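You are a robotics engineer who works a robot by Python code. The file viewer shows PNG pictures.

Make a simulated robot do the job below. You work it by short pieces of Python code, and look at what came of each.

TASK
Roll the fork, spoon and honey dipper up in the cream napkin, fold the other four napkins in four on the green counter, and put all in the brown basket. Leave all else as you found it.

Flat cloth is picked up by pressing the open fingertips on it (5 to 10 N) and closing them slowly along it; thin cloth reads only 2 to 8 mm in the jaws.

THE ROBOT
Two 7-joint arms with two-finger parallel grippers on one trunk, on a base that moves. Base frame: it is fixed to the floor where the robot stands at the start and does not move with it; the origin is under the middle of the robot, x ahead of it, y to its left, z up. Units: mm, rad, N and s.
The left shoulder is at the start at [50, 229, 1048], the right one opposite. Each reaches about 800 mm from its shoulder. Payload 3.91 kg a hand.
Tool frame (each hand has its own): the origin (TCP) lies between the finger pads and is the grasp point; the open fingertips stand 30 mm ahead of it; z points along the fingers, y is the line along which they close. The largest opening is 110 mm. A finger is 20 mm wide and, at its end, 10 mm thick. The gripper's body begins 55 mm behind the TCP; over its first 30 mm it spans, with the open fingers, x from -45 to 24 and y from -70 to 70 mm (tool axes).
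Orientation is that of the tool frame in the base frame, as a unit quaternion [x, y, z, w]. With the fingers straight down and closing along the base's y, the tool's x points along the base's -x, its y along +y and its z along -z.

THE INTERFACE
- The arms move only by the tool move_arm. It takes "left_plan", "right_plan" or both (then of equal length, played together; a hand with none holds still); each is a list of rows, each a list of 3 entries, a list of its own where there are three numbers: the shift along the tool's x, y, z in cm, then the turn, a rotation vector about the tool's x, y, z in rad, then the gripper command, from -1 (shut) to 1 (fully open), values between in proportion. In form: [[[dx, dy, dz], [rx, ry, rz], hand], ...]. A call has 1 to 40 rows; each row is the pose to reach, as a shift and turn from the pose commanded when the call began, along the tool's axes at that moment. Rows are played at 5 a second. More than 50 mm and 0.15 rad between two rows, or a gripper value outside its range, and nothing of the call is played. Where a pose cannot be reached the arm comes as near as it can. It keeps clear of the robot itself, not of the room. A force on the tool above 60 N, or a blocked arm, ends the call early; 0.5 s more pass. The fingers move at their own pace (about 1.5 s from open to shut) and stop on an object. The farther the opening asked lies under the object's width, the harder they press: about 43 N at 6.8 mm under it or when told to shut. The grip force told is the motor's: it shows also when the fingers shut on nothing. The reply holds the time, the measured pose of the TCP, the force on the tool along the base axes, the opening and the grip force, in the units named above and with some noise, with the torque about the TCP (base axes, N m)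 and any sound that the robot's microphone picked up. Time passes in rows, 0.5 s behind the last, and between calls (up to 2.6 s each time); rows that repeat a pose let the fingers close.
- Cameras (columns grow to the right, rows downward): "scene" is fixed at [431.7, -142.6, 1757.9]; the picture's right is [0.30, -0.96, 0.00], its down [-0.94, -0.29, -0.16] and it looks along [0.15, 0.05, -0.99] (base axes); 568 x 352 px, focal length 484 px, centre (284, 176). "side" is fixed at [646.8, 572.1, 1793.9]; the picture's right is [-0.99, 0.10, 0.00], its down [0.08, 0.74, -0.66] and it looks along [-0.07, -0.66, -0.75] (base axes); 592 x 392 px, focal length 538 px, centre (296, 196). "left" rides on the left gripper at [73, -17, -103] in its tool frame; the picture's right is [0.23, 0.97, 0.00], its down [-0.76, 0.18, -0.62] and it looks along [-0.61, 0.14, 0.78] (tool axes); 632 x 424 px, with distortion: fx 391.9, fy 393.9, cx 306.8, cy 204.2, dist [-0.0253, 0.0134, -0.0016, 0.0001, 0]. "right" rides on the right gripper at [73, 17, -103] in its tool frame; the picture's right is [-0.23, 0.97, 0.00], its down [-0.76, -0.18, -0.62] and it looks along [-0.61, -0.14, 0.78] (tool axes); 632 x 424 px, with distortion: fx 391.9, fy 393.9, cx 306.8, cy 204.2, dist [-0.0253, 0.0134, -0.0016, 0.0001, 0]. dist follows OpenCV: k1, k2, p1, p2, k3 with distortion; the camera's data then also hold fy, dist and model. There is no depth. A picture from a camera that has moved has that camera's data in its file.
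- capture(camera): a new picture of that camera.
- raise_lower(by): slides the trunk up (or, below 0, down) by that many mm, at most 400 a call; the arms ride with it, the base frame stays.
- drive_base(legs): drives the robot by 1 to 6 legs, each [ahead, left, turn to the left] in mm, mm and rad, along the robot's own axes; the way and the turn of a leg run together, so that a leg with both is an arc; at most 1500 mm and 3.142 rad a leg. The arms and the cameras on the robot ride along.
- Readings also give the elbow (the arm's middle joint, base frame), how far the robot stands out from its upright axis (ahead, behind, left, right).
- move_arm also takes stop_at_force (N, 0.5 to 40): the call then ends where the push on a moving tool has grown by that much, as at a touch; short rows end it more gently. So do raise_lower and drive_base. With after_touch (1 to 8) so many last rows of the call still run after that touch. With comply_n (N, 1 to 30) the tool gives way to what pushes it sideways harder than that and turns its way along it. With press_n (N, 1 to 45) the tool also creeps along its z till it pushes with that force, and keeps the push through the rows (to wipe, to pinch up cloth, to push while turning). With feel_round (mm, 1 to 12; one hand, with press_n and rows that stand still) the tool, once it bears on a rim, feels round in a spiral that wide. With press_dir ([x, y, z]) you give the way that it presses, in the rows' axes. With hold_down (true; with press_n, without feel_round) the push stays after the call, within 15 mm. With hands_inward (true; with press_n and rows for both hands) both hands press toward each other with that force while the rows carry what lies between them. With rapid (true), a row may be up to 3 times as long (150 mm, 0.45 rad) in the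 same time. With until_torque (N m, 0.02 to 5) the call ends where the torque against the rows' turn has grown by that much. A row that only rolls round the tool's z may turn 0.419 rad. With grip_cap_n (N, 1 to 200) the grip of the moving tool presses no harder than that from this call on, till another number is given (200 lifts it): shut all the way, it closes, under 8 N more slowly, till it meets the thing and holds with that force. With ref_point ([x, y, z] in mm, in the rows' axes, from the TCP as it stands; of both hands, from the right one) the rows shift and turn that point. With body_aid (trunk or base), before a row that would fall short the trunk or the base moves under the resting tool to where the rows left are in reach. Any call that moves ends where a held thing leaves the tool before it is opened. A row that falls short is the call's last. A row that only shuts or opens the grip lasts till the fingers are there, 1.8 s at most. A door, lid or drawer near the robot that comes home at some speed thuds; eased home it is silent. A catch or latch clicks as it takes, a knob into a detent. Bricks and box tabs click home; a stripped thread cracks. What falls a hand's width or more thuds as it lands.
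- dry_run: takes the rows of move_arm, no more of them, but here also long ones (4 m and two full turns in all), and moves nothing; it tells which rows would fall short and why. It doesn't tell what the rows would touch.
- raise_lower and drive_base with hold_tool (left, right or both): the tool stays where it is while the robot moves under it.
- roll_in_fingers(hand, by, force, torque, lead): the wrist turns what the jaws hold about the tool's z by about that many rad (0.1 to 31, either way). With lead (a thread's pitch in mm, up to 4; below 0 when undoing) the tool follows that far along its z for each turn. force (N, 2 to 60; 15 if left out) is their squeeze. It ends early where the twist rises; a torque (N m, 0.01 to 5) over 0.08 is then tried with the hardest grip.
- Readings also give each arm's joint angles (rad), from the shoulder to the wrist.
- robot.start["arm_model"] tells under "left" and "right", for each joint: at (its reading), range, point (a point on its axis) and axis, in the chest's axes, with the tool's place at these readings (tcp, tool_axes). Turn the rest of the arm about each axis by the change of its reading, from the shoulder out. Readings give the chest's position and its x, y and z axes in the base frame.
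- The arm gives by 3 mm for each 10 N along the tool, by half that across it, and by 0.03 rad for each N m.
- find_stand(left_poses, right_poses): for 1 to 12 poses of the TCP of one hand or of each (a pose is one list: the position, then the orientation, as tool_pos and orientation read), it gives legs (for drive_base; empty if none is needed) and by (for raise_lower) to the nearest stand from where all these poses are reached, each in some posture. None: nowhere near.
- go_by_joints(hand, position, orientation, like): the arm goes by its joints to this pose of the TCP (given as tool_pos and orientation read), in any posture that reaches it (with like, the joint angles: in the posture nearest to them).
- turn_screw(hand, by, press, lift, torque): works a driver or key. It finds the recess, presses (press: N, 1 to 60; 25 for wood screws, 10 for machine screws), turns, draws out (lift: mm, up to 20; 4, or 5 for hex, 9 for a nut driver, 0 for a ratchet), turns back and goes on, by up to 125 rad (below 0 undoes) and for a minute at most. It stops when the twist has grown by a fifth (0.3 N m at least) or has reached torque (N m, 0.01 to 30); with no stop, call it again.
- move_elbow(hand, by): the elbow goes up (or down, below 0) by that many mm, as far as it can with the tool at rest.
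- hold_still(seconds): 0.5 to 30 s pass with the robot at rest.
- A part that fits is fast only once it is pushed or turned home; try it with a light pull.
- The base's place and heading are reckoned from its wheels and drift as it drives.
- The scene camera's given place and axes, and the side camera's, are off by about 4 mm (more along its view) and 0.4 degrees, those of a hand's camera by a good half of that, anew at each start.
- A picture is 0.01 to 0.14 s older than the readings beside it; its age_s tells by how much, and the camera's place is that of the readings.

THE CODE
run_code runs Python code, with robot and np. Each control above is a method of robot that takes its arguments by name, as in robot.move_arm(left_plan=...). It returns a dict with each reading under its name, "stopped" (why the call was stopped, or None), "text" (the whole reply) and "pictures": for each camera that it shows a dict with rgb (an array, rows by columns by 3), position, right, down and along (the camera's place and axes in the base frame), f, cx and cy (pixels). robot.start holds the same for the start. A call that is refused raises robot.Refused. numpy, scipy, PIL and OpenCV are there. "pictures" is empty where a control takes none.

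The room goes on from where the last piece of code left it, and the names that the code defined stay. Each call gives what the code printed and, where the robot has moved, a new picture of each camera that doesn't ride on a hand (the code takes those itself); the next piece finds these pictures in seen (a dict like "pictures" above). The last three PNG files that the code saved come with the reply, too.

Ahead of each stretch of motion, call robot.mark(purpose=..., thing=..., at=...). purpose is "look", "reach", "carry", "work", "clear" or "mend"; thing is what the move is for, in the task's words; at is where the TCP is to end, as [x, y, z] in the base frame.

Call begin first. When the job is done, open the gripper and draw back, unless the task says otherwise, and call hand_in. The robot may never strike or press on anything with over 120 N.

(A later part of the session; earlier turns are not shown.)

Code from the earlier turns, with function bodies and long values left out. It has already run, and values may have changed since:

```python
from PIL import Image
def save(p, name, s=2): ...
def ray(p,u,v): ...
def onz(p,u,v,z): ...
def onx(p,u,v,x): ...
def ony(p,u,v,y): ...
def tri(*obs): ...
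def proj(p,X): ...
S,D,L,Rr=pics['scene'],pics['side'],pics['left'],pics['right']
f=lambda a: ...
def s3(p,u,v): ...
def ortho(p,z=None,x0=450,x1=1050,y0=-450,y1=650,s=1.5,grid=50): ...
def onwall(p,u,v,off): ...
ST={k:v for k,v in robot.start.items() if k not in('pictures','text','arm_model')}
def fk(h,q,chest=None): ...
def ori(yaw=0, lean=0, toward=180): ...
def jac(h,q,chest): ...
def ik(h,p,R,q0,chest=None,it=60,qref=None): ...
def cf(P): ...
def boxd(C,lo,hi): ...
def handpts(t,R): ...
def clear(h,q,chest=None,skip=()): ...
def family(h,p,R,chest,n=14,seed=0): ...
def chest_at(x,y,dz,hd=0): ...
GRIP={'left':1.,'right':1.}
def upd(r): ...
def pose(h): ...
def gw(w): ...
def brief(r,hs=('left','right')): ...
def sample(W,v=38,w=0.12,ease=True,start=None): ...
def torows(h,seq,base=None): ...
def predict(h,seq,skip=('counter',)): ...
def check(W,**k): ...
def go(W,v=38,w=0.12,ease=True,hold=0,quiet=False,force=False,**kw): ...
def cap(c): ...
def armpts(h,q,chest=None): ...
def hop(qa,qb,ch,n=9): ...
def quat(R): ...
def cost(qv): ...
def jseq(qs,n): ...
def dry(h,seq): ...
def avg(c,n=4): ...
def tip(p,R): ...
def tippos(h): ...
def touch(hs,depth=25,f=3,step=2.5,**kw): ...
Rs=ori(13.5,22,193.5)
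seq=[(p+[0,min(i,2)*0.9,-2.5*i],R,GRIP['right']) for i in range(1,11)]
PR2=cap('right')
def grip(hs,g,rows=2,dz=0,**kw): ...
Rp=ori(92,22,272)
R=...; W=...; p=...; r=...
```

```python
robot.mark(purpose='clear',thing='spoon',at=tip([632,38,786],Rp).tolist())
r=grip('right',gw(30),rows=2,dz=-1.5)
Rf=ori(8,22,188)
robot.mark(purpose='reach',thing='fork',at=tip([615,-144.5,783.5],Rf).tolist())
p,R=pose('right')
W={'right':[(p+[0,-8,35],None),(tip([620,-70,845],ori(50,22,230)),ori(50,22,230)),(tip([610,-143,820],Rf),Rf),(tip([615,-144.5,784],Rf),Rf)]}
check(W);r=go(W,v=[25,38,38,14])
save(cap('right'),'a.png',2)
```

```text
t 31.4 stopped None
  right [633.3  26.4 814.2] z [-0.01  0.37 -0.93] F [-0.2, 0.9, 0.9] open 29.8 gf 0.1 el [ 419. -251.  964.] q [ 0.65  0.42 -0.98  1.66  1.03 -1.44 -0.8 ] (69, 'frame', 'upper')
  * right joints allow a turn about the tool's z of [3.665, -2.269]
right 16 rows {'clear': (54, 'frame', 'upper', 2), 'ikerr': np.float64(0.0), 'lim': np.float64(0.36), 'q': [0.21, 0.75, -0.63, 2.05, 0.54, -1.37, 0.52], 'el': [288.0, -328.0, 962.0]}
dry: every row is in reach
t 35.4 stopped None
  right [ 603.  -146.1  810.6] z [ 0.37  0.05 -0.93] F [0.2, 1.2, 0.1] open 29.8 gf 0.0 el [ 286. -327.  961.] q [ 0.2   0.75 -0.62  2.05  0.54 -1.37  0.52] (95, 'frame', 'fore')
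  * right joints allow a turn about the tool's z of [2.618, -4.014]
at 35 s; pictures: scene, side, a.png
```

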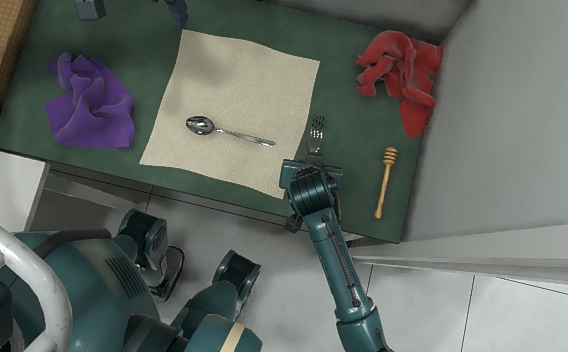

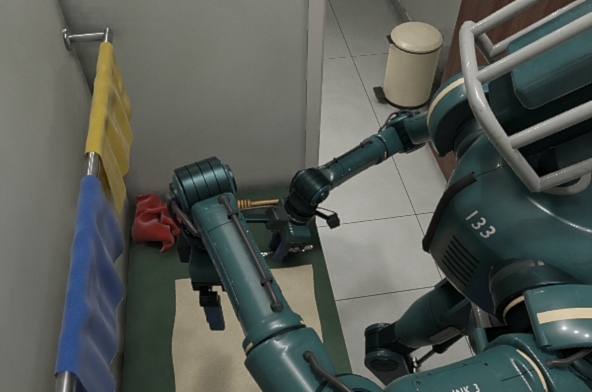

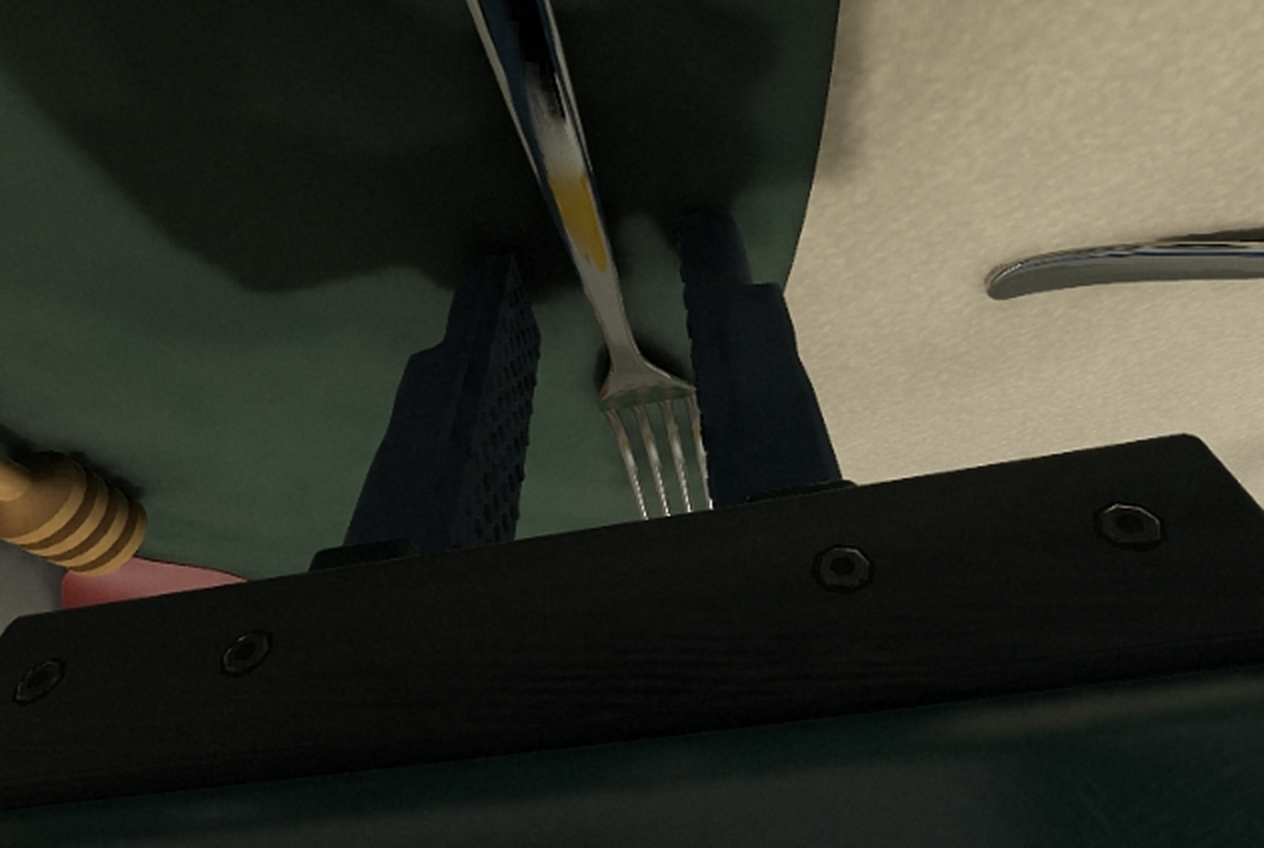

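```python
S=avg('scene');Image.fromarray(ortho(S,788,x0=500,x1=870,y0=-150,y1=230,s=3,grid=25)).save('a.png')
r=grip('right',-1,rows=3)
```

```text
t 36.6 stopped None
  right [ 603.2 -146.1  811.5] z [ 0.37  0.05 -0.93] F [0.2, 1.1, 0.1] open 6.5 gf 43.0 el [ 287. -328.  962.] q [ 0.2   0.75 -0.62  2.06  0.54 -1.37  0.52] (95, 'frame', 'fore')
  * left_mean force [0.01, -0.09, -0.03]
  * right_mean force [0.24, 1.08, 0.06]
  * right joints allow a turn about the tool's z of [2.618, -4.014]
at 37 s; pictures: scene, side, a.png
```

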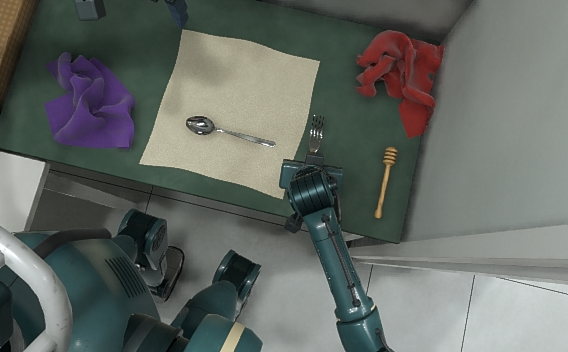

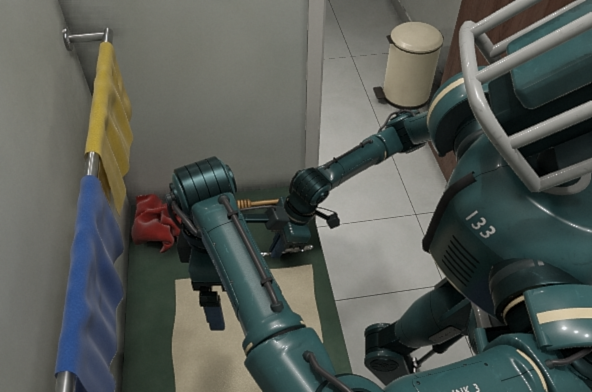

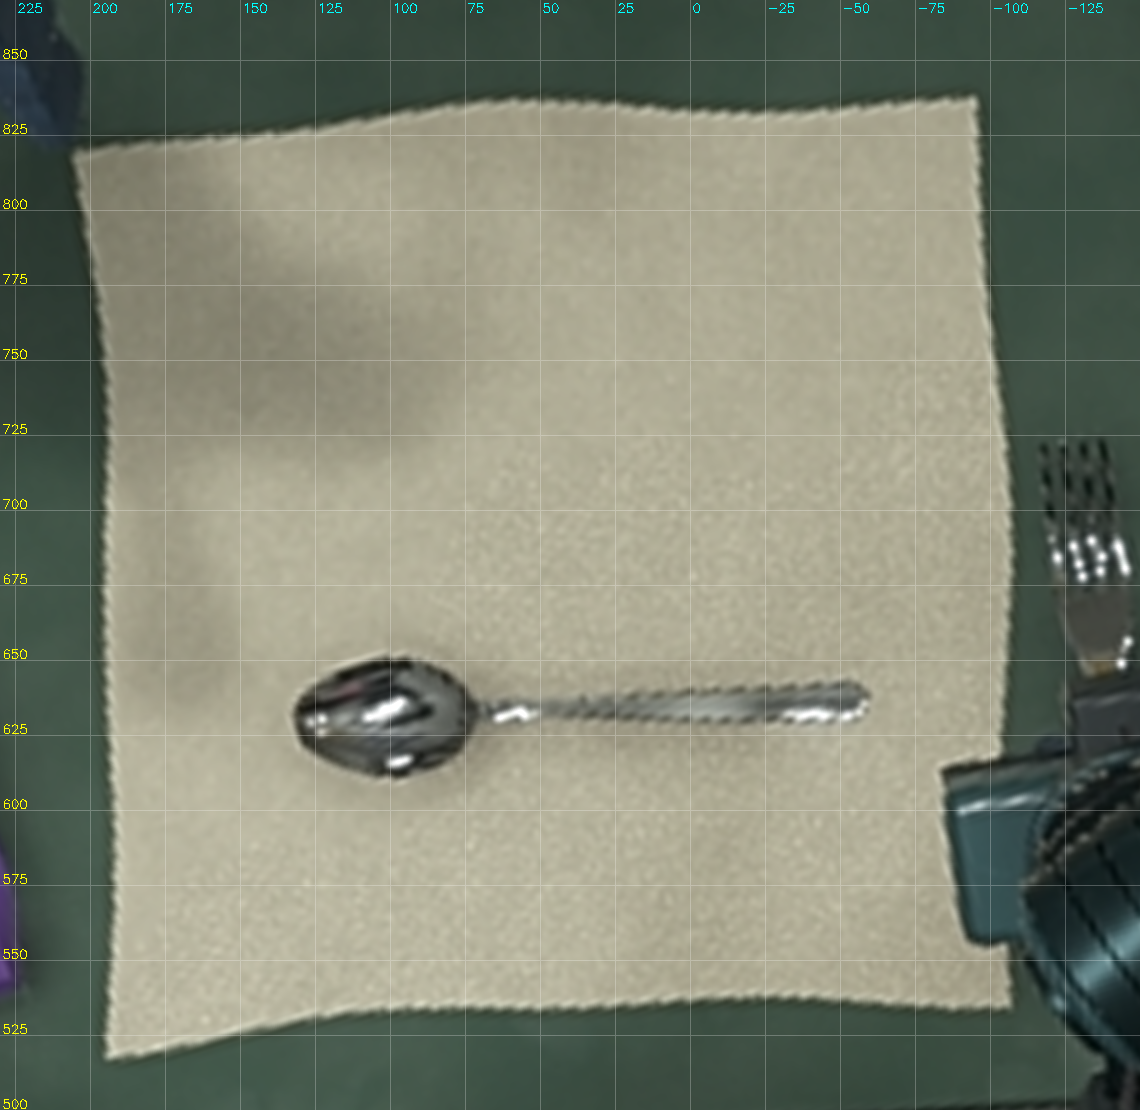

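```python
robot.mark(purpose='carry',thing='fork',at=tip([632.5,34,796],Rp).tolist())
p,R=pose('right')
W={'right':[(p+[0,5,40],None),(tip([628,-45,850],ori(55,22,235)),ori(55,22,235)),(tip([632.5,30,830],Rp),Rp),(tip([632.5,34,808],Rp),Rp)]}
r=go(W,v=[25,38,38,16])
r=touch(['right'],depth=20,f=2)
save(cap('right'),'a.png',2)
```

```text
t 40.4 stopped None
  right [633.3  22.7 835.9] z [-0.01  0.38 -0.93] F [-0.2, 0.8, 0.3] open 6.5 gf 42.7 el [ 423. -258.  972.] q [ 0.68  0.44 -0.97  1.71  1.07 -1.47 -0.77] (61, 'frame', 'upper')
  * right joints allow a turn about the tool's z of [3.84, -2.269]
t 42.5 stopped stopped in row 8 (right hand): the force on the tool changed by as much as was asked; the commanded pose now lies on the row's line, as far along as the tool got
  right [633.   22.9 821.9] z [-0.01  0.38 -0.93] F [-0.1, 0.7, 1.3] open 6.5 gf 43.0 el [ 420. -256.  969.] q [ 0.67  0.44 -0.98  1.68  1.06 -1.44 -0.79] (64, 'frame', 'upper')
  * right joints allow a turn about the tool's z of [3.84, -2.269]
  * stopped in row 8 (right hand) the force on the tool changed by as much as was asked; the commanded pose now lies on the row's line, as far along as the tool got
  tips [array([632.7,  34.2, 794.1])]
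at 42 s; pictures: scene, side, a.png
```

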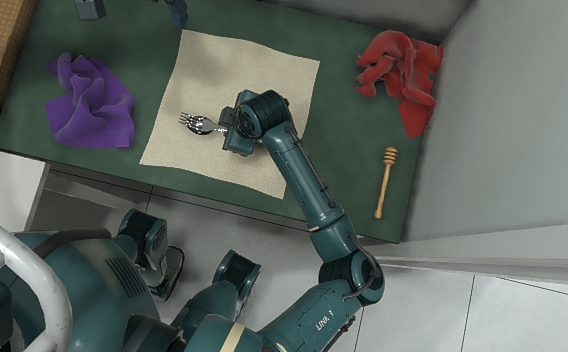

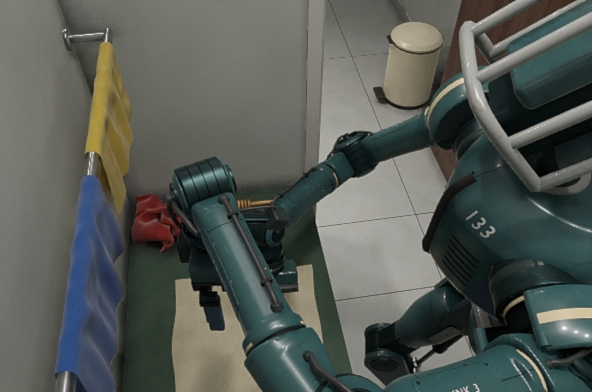

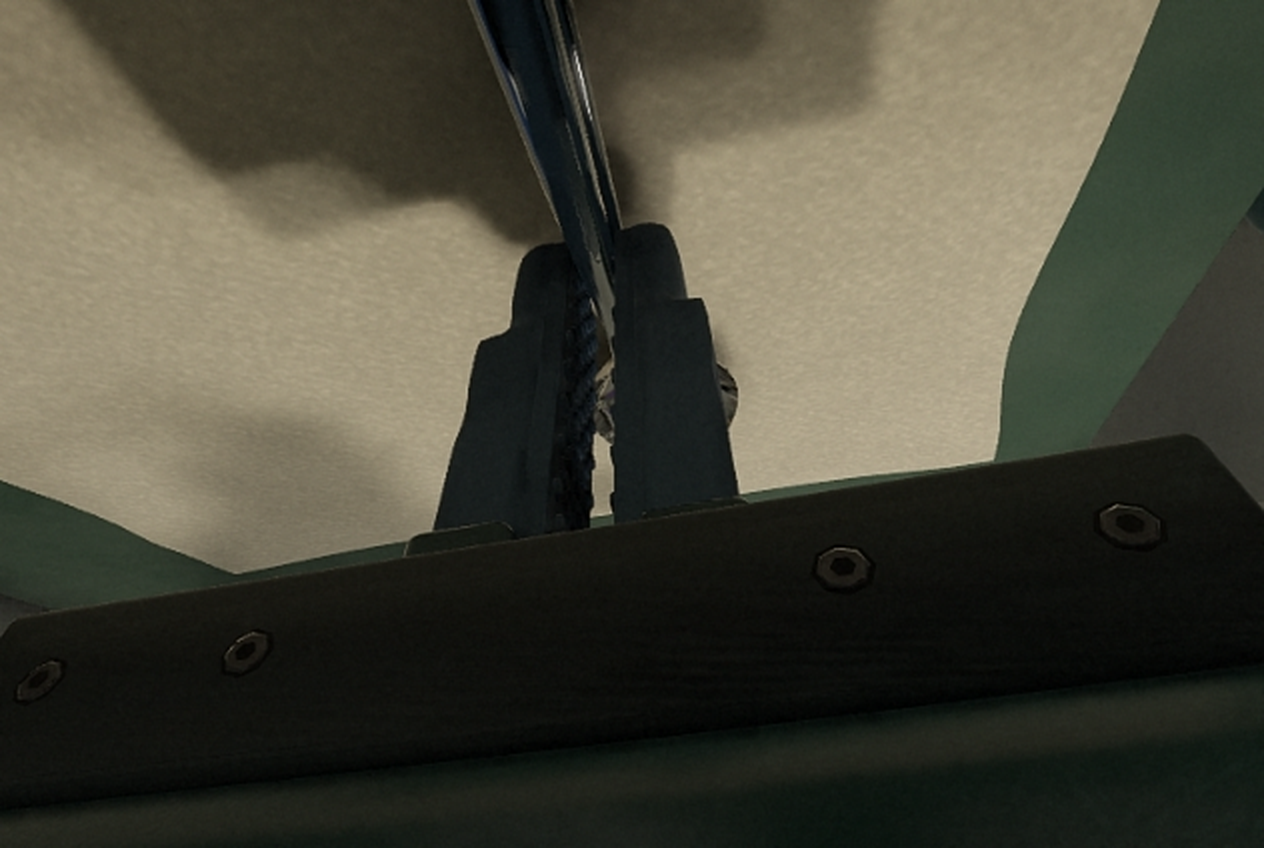

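```python
robot.mark(purpose='clear',thing='fork',at=pose('right')[0].tolist())
r=grip('right',gw(26),rows=2)
Rd=ori(3,28,132)
robot.mark(purpose='reach',thing='honey dipper',at=tip([645,-297,790],Rd).tolist())
p,R=pose('right')
W={'right':[(p+[0,-8,35],None),(tip([625,-130,855],ori(45,25,190)),ori(45,25,190)),(tip([638,-280,835],Rd),Rd),(tip([645,-296,808],Rd),Rd)]}
check(W);r=go(W,v=[25,38,34,16])
save(cap('right'),'a.png',2)
```

```text
t 43.2 stopped None
  right [632.9  23.  821.9] z [-0.01  0.38 -0.93] F [-0.1, 0.8, 0.6] open 25.4 gf 0.0 el [ 420. -256.  969.] q [ 0.66  0.44 -0.98  1.68  1.06 -1.44 -0.79] (64, 'frame', 'upper')
  * left_mean force [0.05, 0.02, -0.06]
  * right_mean force [-0.05, 0.81, 0.85]
  * right joints allow a turn about the tool's z of [3.84, -2.269]
right 18 rows {'clear': (16, 'part', 'hand', 17), 'ikerr': np.float64(0.0), 'lim': np.float64(0.33), 'q': [0.36, 0.87, -0.63, 1.89, 0.42, -1.52, 0.47], 'el': [308.0, -356.0, 997.0]}
dry: every row is in reach
t 47.5 stopped None
  right [ 635.  -285.6  834.5] z [ 0.31 -0.35 -0.88] F [0.3, 0.3, -0.9] open 25.4 gf 0.0 el [ 308. -356.  997.] q [ 0.35  0.86 -0.63  1.89  0.42 -1.53  0.47] (17, 'part', 'hand')
  * right joints allow a turn about the tool's z of [3.316, -3.84]
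at 47 s; pictures: scene, side, a.png
```

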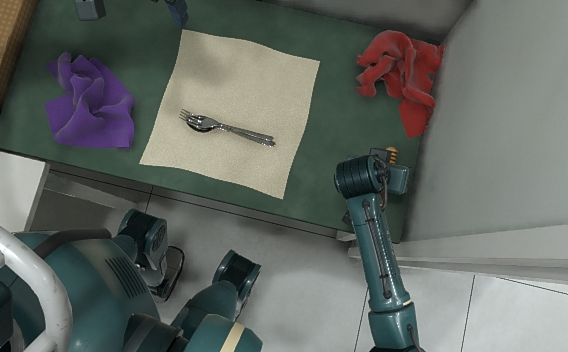

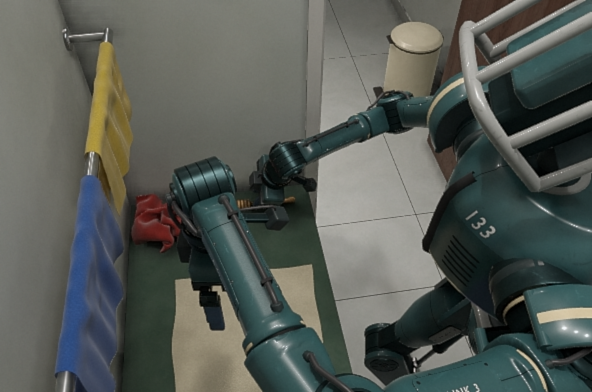

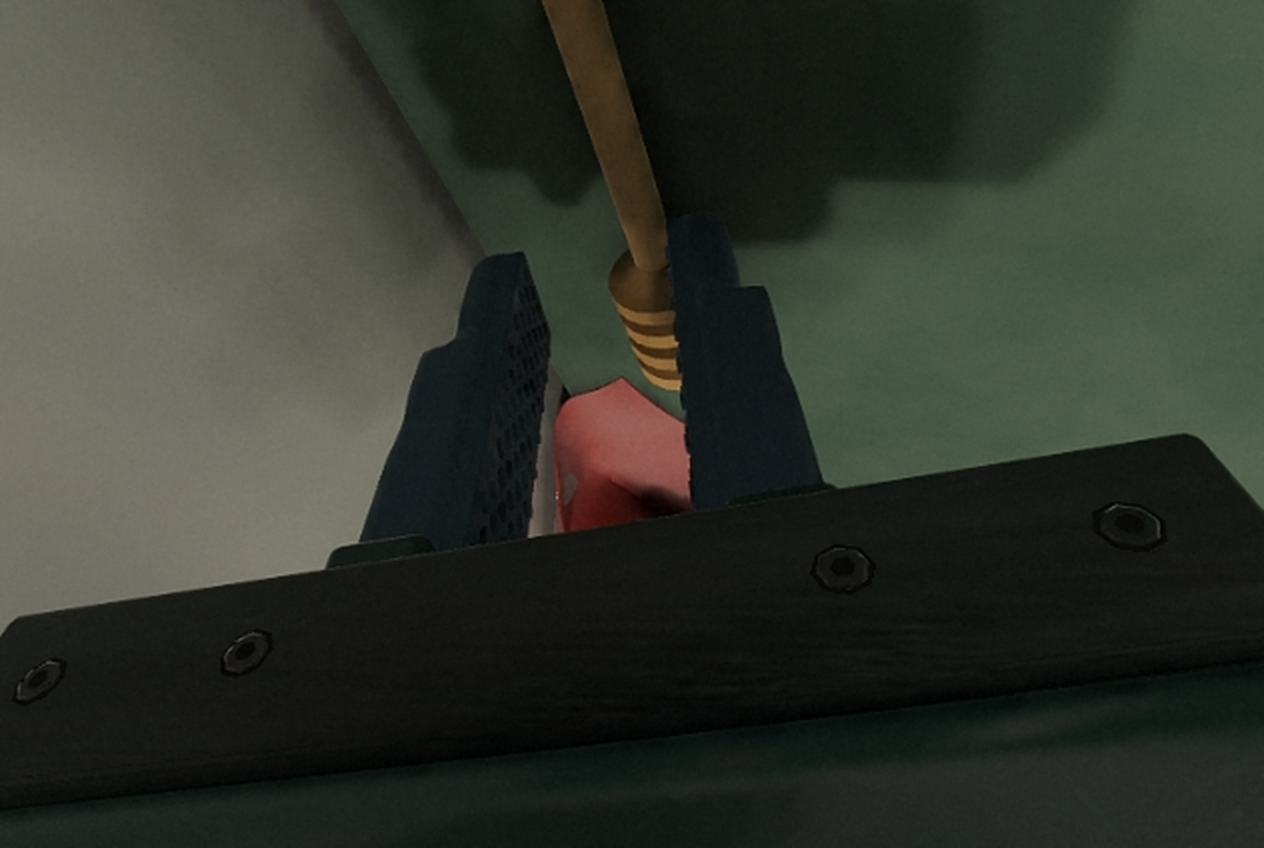

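```python
P=cap('right');h2=lambda u,v:((u+.5)/2-.5,(v+.5)/2-.5)
print([onz(P,*h2(u,v),789).round(1) for u,v in[(573,0),(612,120),(651,255)]])
p,R=pose('right');w=ST['right_opening']
print('model finger corners',(proj(P,[p+R@[x,y,30] for y in(-w/2,w/2) for x in(10,-10)])*2+.5).round())
print(tippos('right'))
```

```text
[array([ 599.3, -298.3,  789. ]), array([ 622. , -297.3,  789. ]), array([ 657. , -296.8,  789. ])]
model finger corners [[536. 252.]
 [565. 340.]
 [671. 223.]
 [690. 315.]]
[ 644.35589539 -296.13209424  808.01335785]
at 47 s; pictures: none, as the robot has not moved
```

```python
r=touch(['right'],depth=24,f=2.5,step=3)
zt=tippos('right')[2]
if 785<zt<793:
    r=grip('right',-1,rows=3,dz=-1.2)
    save(cap('right'),'a.png',2)
    S=avg('scene');Image.fromarray(ortho(S,790,x0=500,x1=870,y0=-150,y1=230,s=3,grid=25)).save('b.png')
```

```text
t 49.6 stopped stopped in row 8 (right hand): the force on the tool changed by as much as was asked; the commanded pose now lies on the row's line, as far along as the tool got
  right [ 635.1 -285.7  815.8] z [ 0.31 -0.35 -0.88] F [0.6, 0.1, -0.1] open 25.4 gf 0.0 el [ 306. -352.  991.] q [ 0.34  0.85 -0.65  1.85  0.39 -1.48  0.48] (16, 'part', 'hand')
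  * right joints allow a turn about the tool's z of [3.316, -3.84]
  * stopped in row 8 (right hand) the force on the tool changed by as much as was asked; the commanded pose now lies on the row's line, as far along as the tool got
  tips [array([ 644.5, -296.2,  789.3])]
t 50.2 stopped None
  right [ 635.  -285.7  814.6] z [ 0.31 -0.35 -0.88] F [0.6, 0.2, -0.8] open 7.1 gf 42.9 el [ 306. -352.  991.] q [ 0.34  0.85 -0.65  1.85  0.39 -1.48  0.48] (16, 'part', 'hand')
  * left_mean force [-0.09, 0.01, -0.06]
  * right_mean force [0.51, 0.17, -0.81]
  * right joints allow a turn about the tool's z of [3.316, -3.84]
at 50 s; pictures: scene, side, a.png, b.png
```

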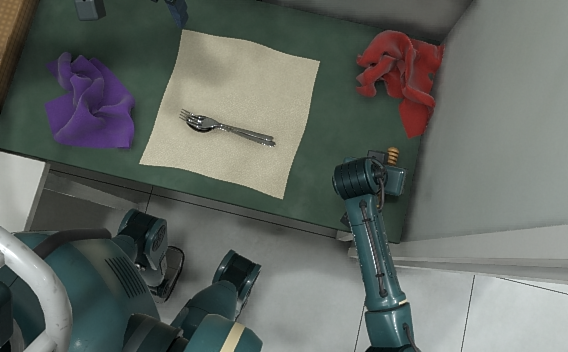

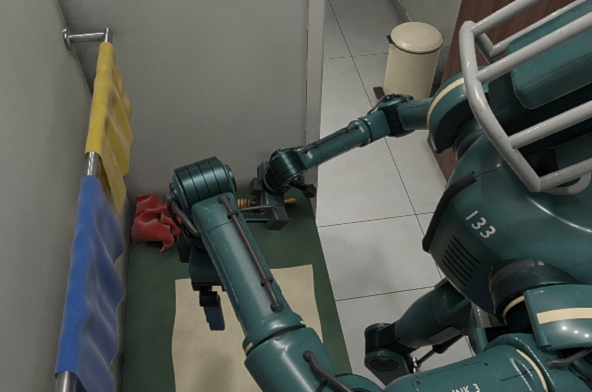

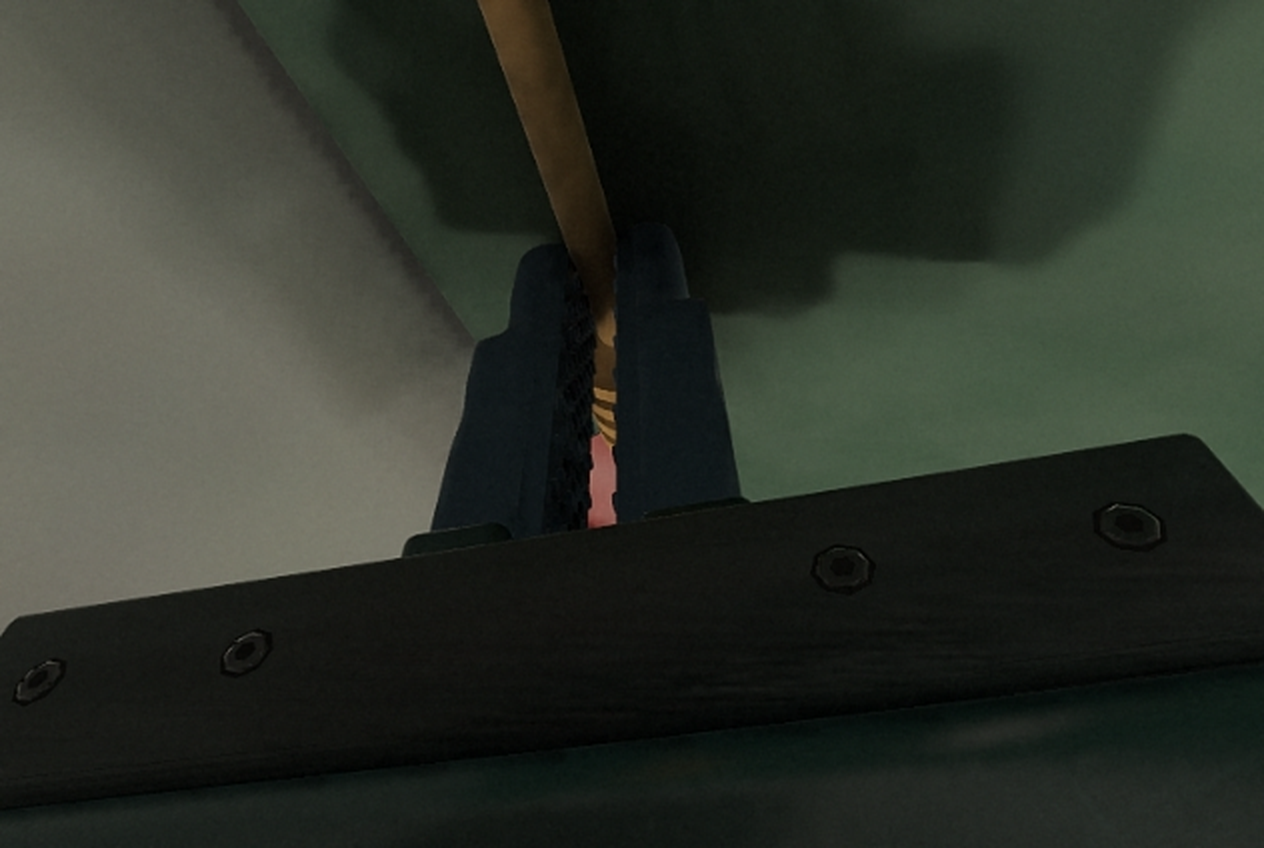

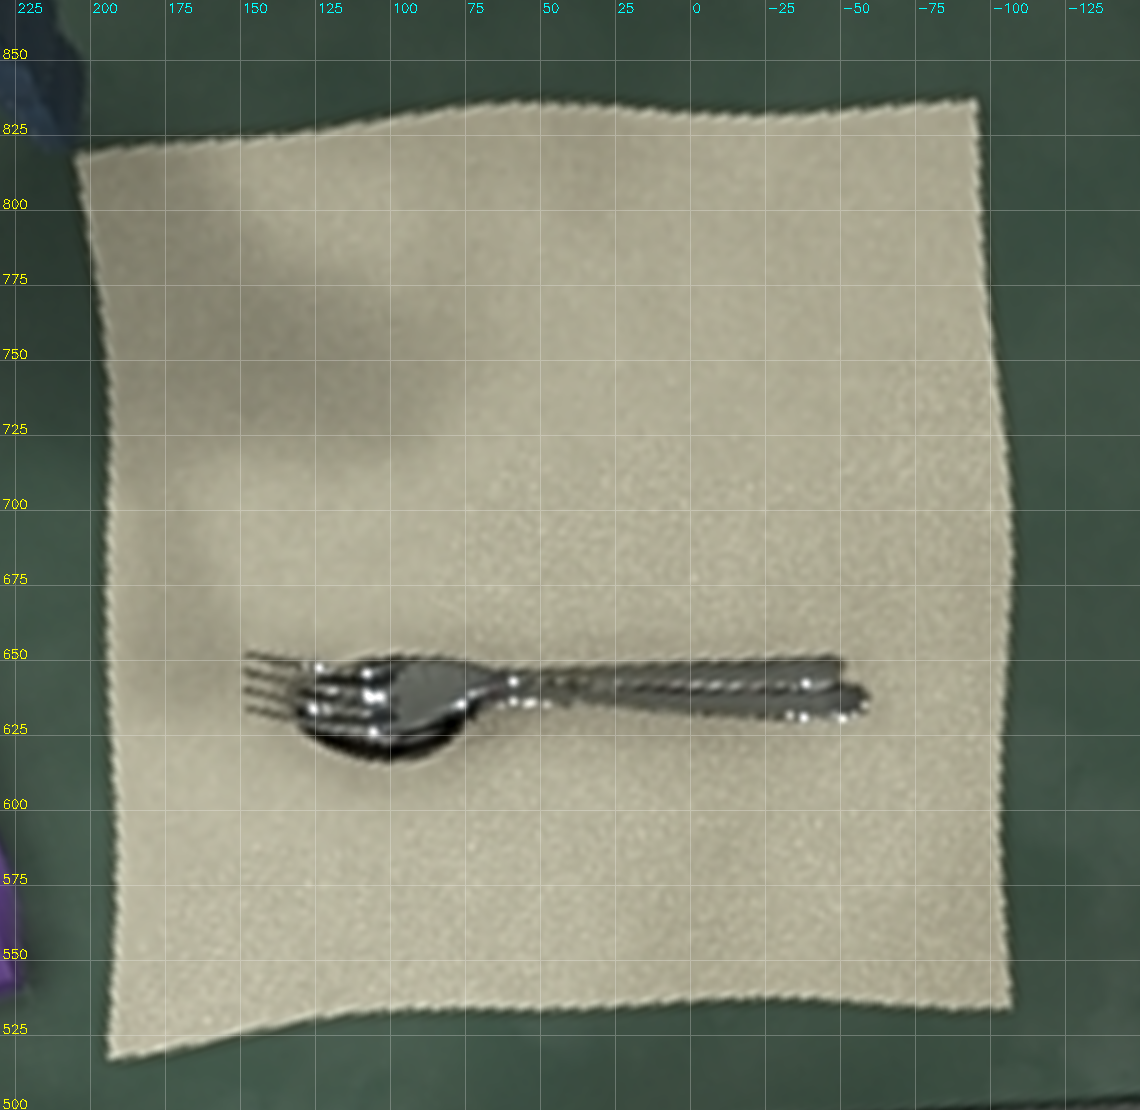

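```python
Rdp=ori(89,28,218)
robot.mark(purpose='carry',thing='honey dipper',at=tip([616,9,791],Rdp).tolist())
p,R=pose('right')
Rm=ori(45,28,174)
W={'right':[(p+[-3,14,35],None),(tip([620,-130,852],Rm),Rm),(tip([612,3,825],Rdp),Rdp),(tip([616,9,792.5],Rdp),Rdp)]}
check(W);r=go(W,v=[22,38,38,13])
save(cap('right'),'a.png',2)
```

```text
right 16 rows {'clear': (23, 'part', 'hand', 0), 'ikerr': np.float64(0.0), 'lim': np.float64(0.28), 'q': [0.53, 0.63, -1.09, 2.03, 0.58, -1.23, -0.51], 'el': [366.0, -303.0, 968.0]}
dry: every row is in reach
t 54.5 stopped None
  right [6.043e+02 2.000e-01 8.190e+02] z [ 0.37  0.29 -0.88] F [0.5, 1.5, 0.4] open 7.1 gf 43.0 el [ 364. -303.  966.] q [ 0.52  0.63 -1.08  2.03  0.58 -1.23 -0.52] (76, 'frame', 'upper')
  * right joints allow a turn about the tool's z of [2.793, -3.84]
at 54 s; pictures: scene, side, a.png
```

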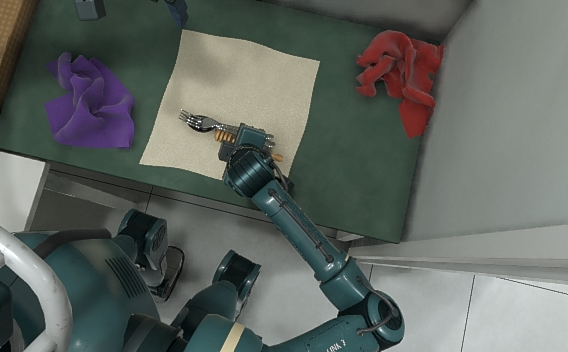

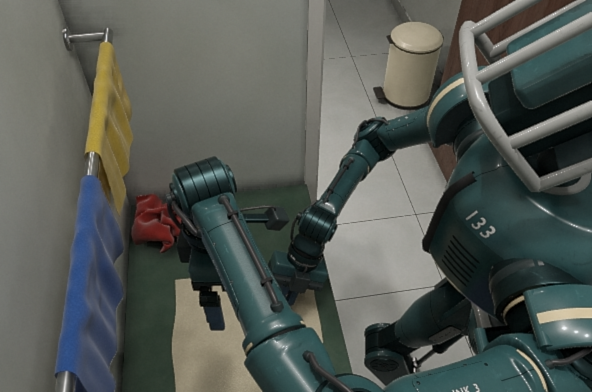

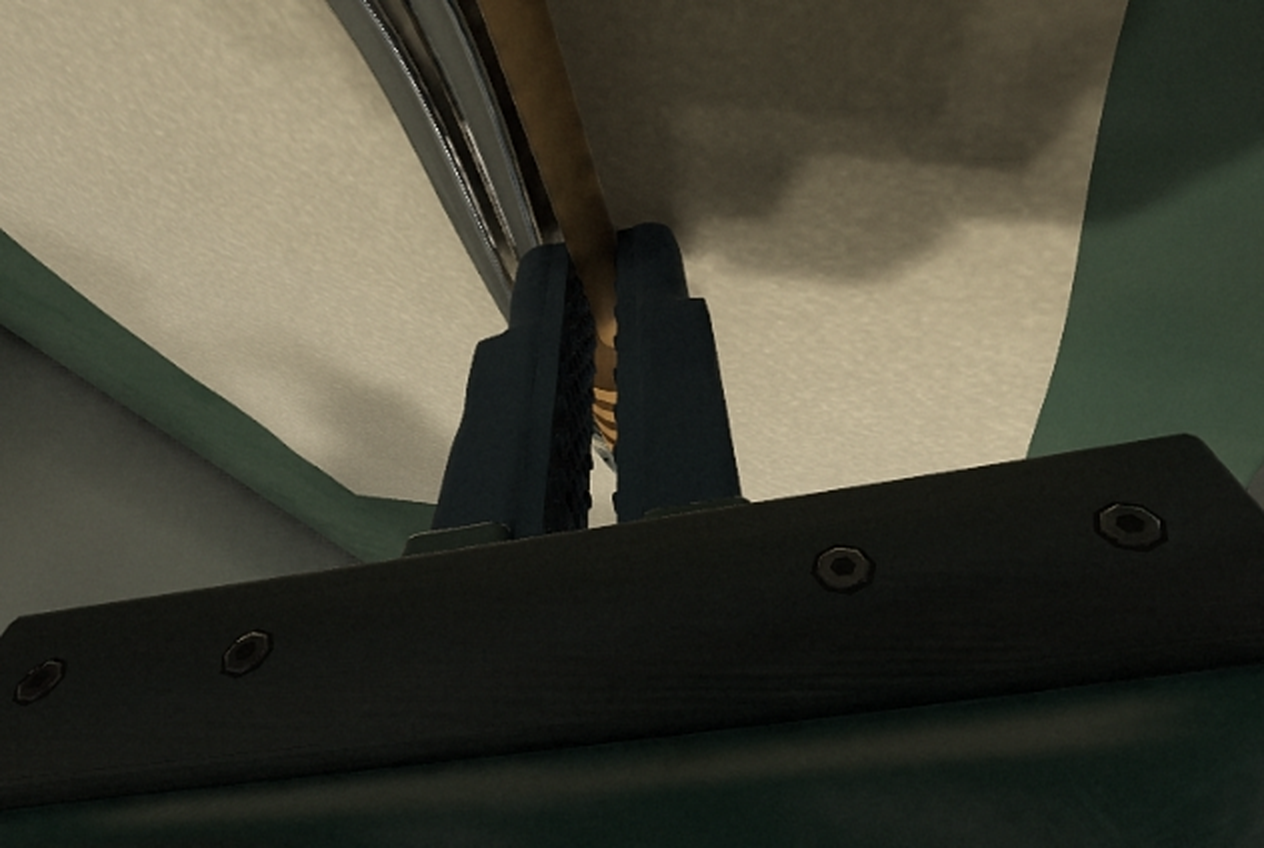

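```python
np.set_printoptions(suppress=True)
robot.mark(purpose='clear',thing='honey dipper',at=pose('right')[0].tolist())
r=grip('right',gw(18),rows=2,dz=-1.5)
RR=ori(92);RL=ori(-88)
robot.mark(purpose='reach',thing='cream napkin',at=tip([560,-50,783],RR).tolist())
p,R=pose('right');pl,Rl=pose('left')
W={'right':[(p-25*R[:,2]+[0,0,12],None),(tip([572,-45,835],RR),RR,gw(34)),(tip([562,-50,800],RR),RR)],
   'left':[(pl+[-15,5,-35],ori(-15),0.7),(tip([565,140,860],RL),RL,gw(34)),(tip([556,134,800],RL),RL)]}
check(W);r=go(W,v=[30,40,22])
PR=cap('right');PL=cap('left')
Image.fromarray(np.concatenate([PL['rgb'],PR['rgb']],1)).save('a.png')
kw=dict(x0=480,x1=720,y0=-150,y1=230,s=2.2,grid=25)
Image.fromarray(np.concatenate([ortho(PL,780,**kw),ortho(PR,780,**kw)],1)).save('b.png')
```

```text
t 55.0 stopped None
  right [605.3  -0.3 817.9] z [ 0.37  0.29 -0.88] F [0.3, 1.6, 0.5] open 18.0 gf 0.0 el [ 364. -303.  966.] q [ 0.52  0.63 -1.08  2.03  0.58 -1.22 -0.52] (76, 'frame', 'upper')
  * right joints allow a turn about the tool's z of [2.793, -3.84]
right 15 rows {'clear': (35, 'frame', 'upper', 11), 'ikerr': np.float64(0.0), 'lim': np.float64(0.22), 'q': [0.68, 0.61, -1.13, 2.0, 0.88, -1.72, -0.55], 'el': [401.0, -302.0, 989.0]}
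left 15 rows {'clear': (77, 'rail', 'hand', 0), 'ikerr': np.float64(0.0), 'lim': np.float64(0.33), 'q': [1.39, 0.42, -1.97, 2.0, 1.21, -1.22, 0.26], 'el': [601.0, 411.0, 1129.0]}
dry: every row is in reach
t 58.9 stopped None
  right [561.6 -49.2 829.6] z [ 0. -0. -1.] F [-0.1, 0.2, 0.0] open 34.1 gf 0.0 el [ 401. -301.  989.] q [ 0.68  0.61 -1.13  2.    0.88 -1.72 -0.55] (44, 'frame', 'upper')
  left [556.  134.9 829.3] z [-0.  0. -1.] F [0.0, 0.1, 0.1] open 35.3 gf 0.0 el [ 601.  410. 1130.] q [ 1.4   0.42 -1.98  2.    1.21 -1.22  0.26] (208, 'white', 'hand')
  * left joints allow a turn about the tool's z of [3.316, -3.316]
  * right joints allow a turn about the tool's z of [3.84, -2.618]
at 59 s; pictures: scene, side, a.png, b.png
```

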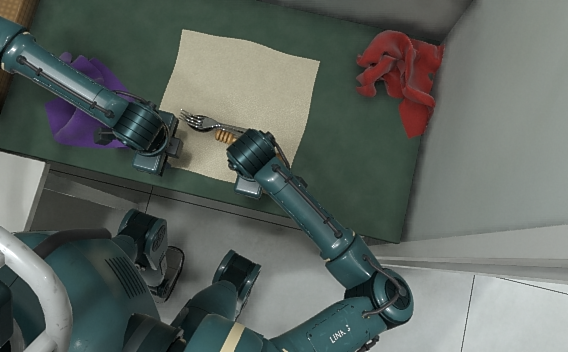

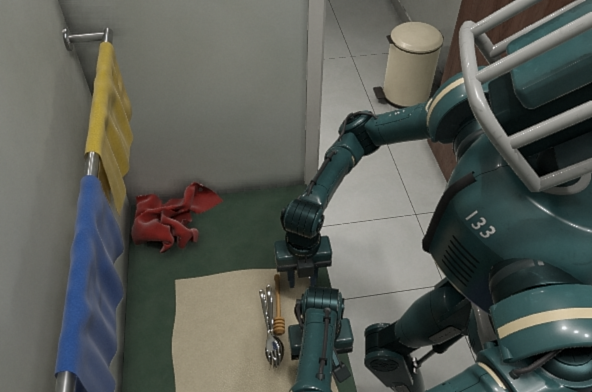

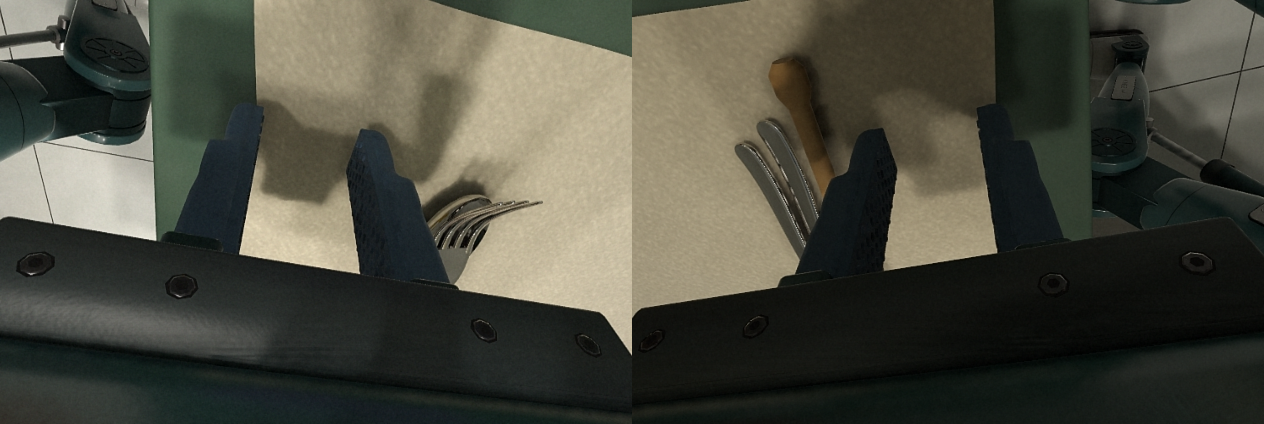

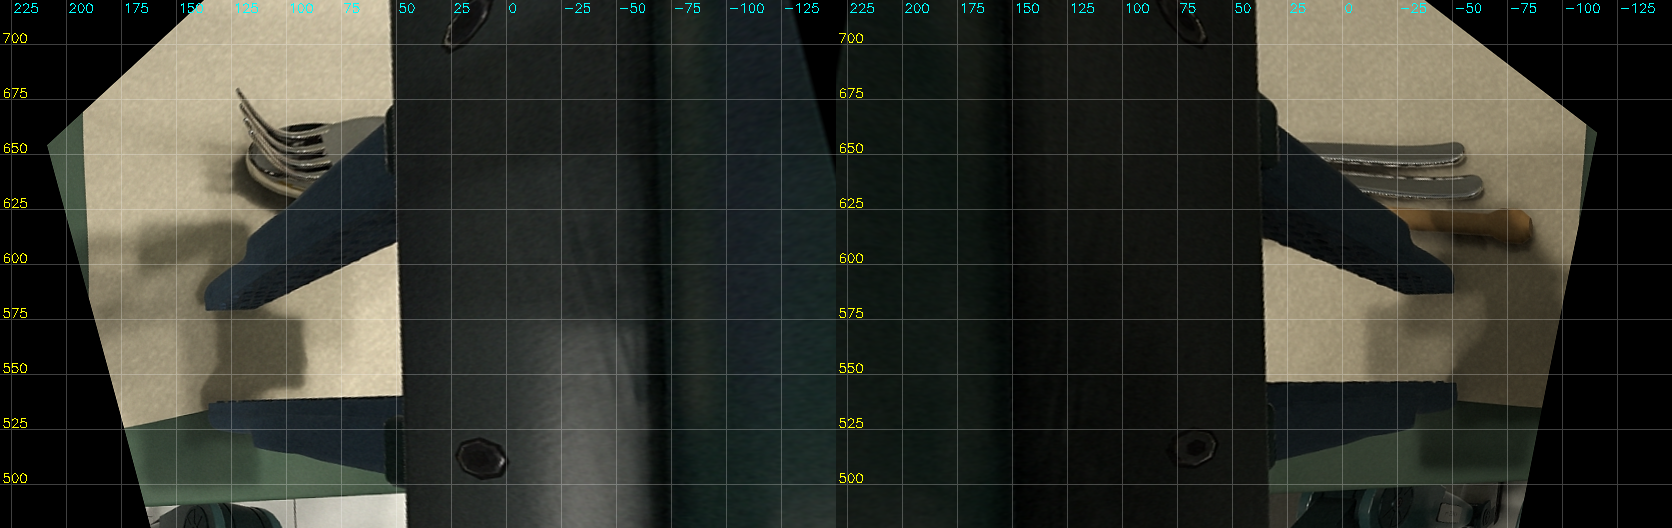

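```python
def pinch(hs,w0,shift=None,f=6,settle=4,step=6,down=None,**kw):
    plan={}
    n=int(np.ceil((max(w0.values()) if isinstance(w0,dict) else w0)/step))
    for h in hs:
        p,R=pose(h);w=w0[h] if isinstance(w0,dict) else w0
        sh=np.zeros(3) if shift is None else np.array(shift[h] if isinstance(shift,dict) else shift,float)
        seq=[(p,R,gw(w))]*settle
        for i in range(1,n+1):
            wi=w*(1-i/n);wi=0 if wi<9 else wi
            seq.append((p+sh*max(0,(i-0.5))/n,R,gw(wi)))
        seq+=[(p+sh,R,-1)]*2
        plan[h+'_plan']=torows(h,seq);GRIP[h]=-1
    r=upd(robot.move_arm(**plan,press_n=f,**kw));brief(r,hs);print('  tips',[tippos(h).round(1) for h in hs]);return r
def views(kw=None,z=782,hands=True):
    global PL,PR,S,D
    PR=cap('right');PL=cap('left');S=avg('scene',3);D=avg('side',3)
    if hands: Image.fromarray(np.concatenate([PL['rgb'],PR['rgb']],1)).save('a.png')
    kw=kw or dict(x0=470,x1=950,y0=-200,y1=280,s=1.8,grid=50)
    Image.fromarray(np.concatenate([ortho(S,z,**kw),ortho(D,z,**kw)],1)).save('b.png')
r=go({'right':[(tip([563,-50,784],RR),RR)],'left':[(tip([559,134,784],RL),RL)]},v=8,quiet=True)
robot.mark(purpose='work',thing='cream napkin',at=tip([575,-50,781],RR).tolist())
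r=pinch(['left','right'],34,shift=[12,0,0])
views()
```

```text
t 63.0 stopped None
  left [570.1 132.6 813.8] z [ 0.   -0.01 -1.  ] F [-1.4, -0.7, 5.6] open 1.6 gf 43.2 el [ 600.  409. 1121.] q [ 1.37  0.42 -1.98  1.92  1.2  -1.18  0.21] (203, 'white', 'hand')
  right [574.2 -48.9 809.2] z [-0. -0. -1.] F [-2.5, -0.4, 8.1] open 1.6 gf 2.1 el [ 403. -295.  985.] q [ 0.68  0.59 -1.15  1.91  0.86 -1.66 -0.6 ] (47, 'frame', 'upper')
  * left joints allow a turn about the tool's z of [3.316, -3.665]
  * right joints allow a turn about the tool's z of [4.189, -2.618]
  tips [array([570.1, 132.4, 783.8]), array([574.1, -48.9, 779.2])]
at 63 s; pictures: scene, side, a.png, b.png
```

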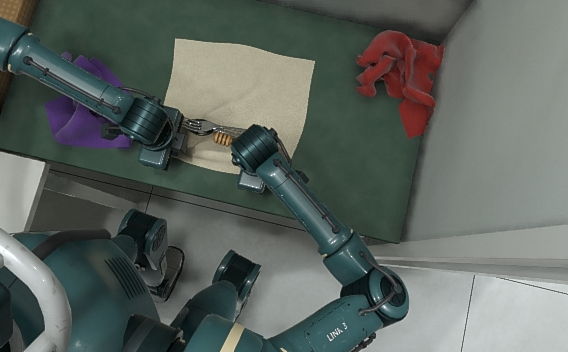

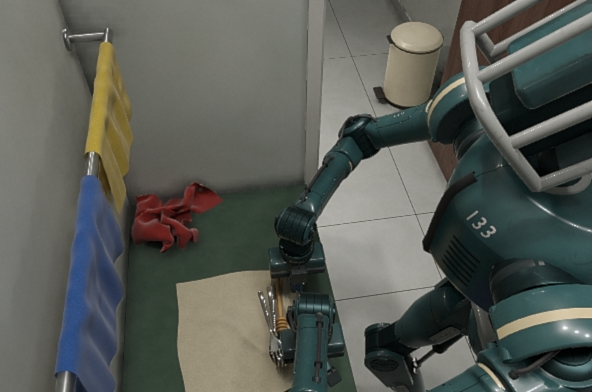

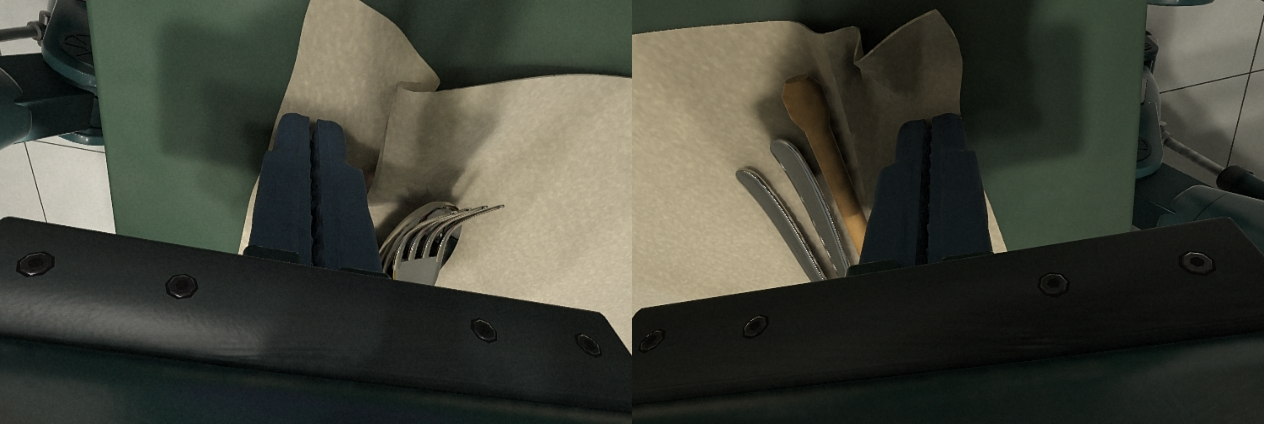

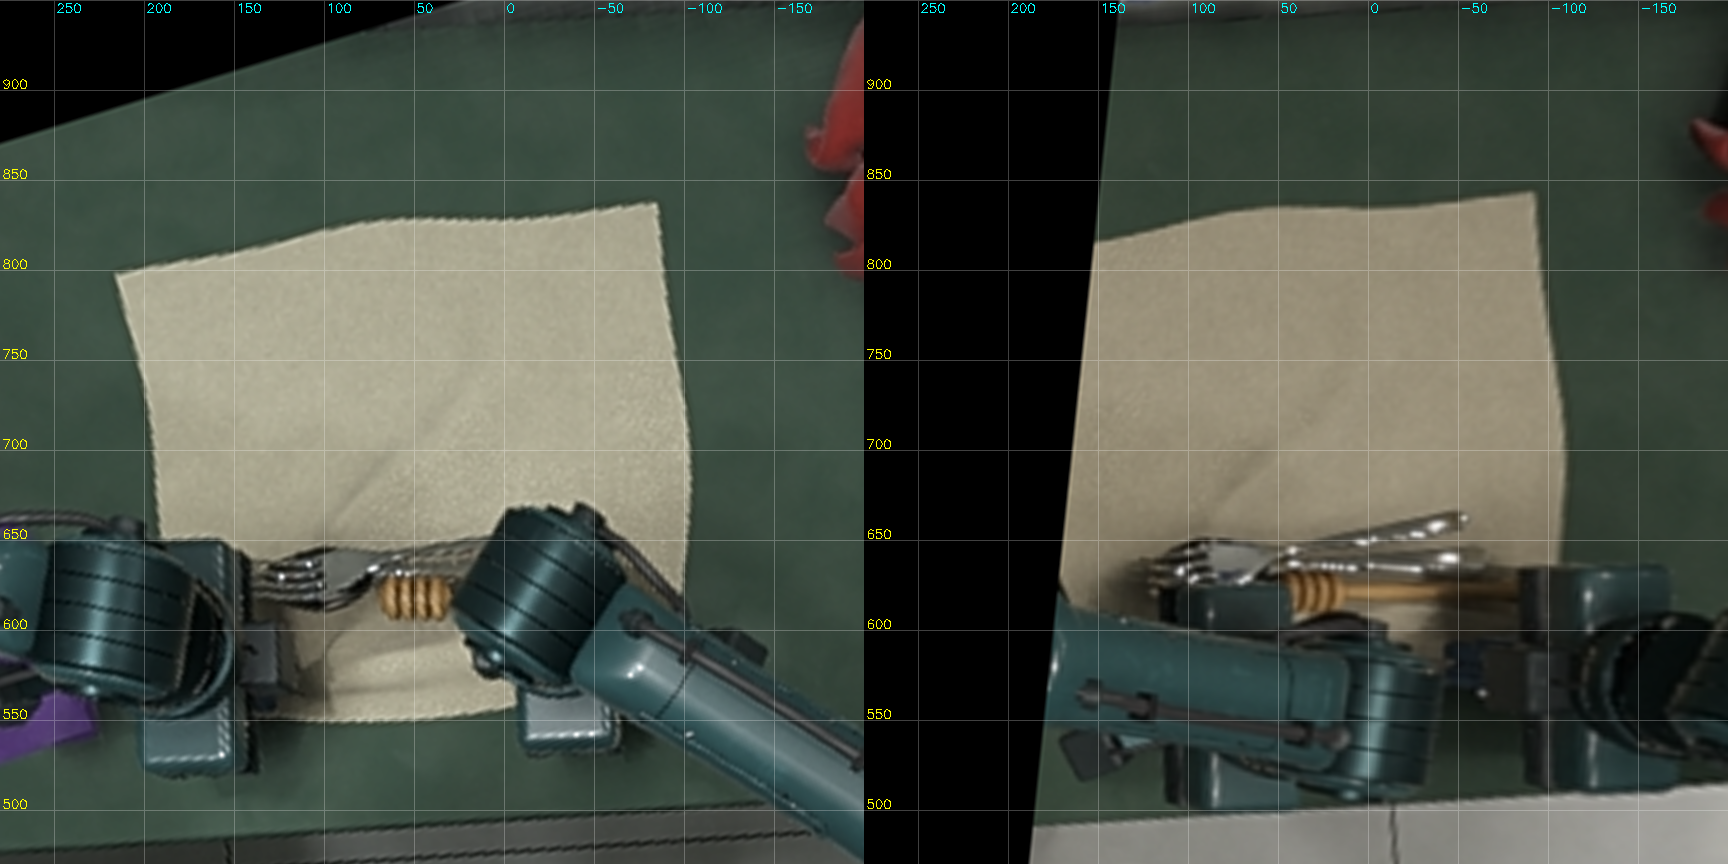

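```python
PL=avg('left',6);PR=avg('right',6)
def crop(p,box,s=4,g=0.7):
    a=(255*(p['rgb']/255.)**g).astype(np.uint8)
    im=Image.fromarray(a).crop(box);return np.array(im.resize((im.width*s,im.height*s),Image.LANCZOS))
Image.fromarray(np.concatenate([crop(PL,(220,0,470,280),3),crop(PR,(130,0,380,280),3)],1)).save('a.png')
```

```text
at 63 s; pictures: a.png
```

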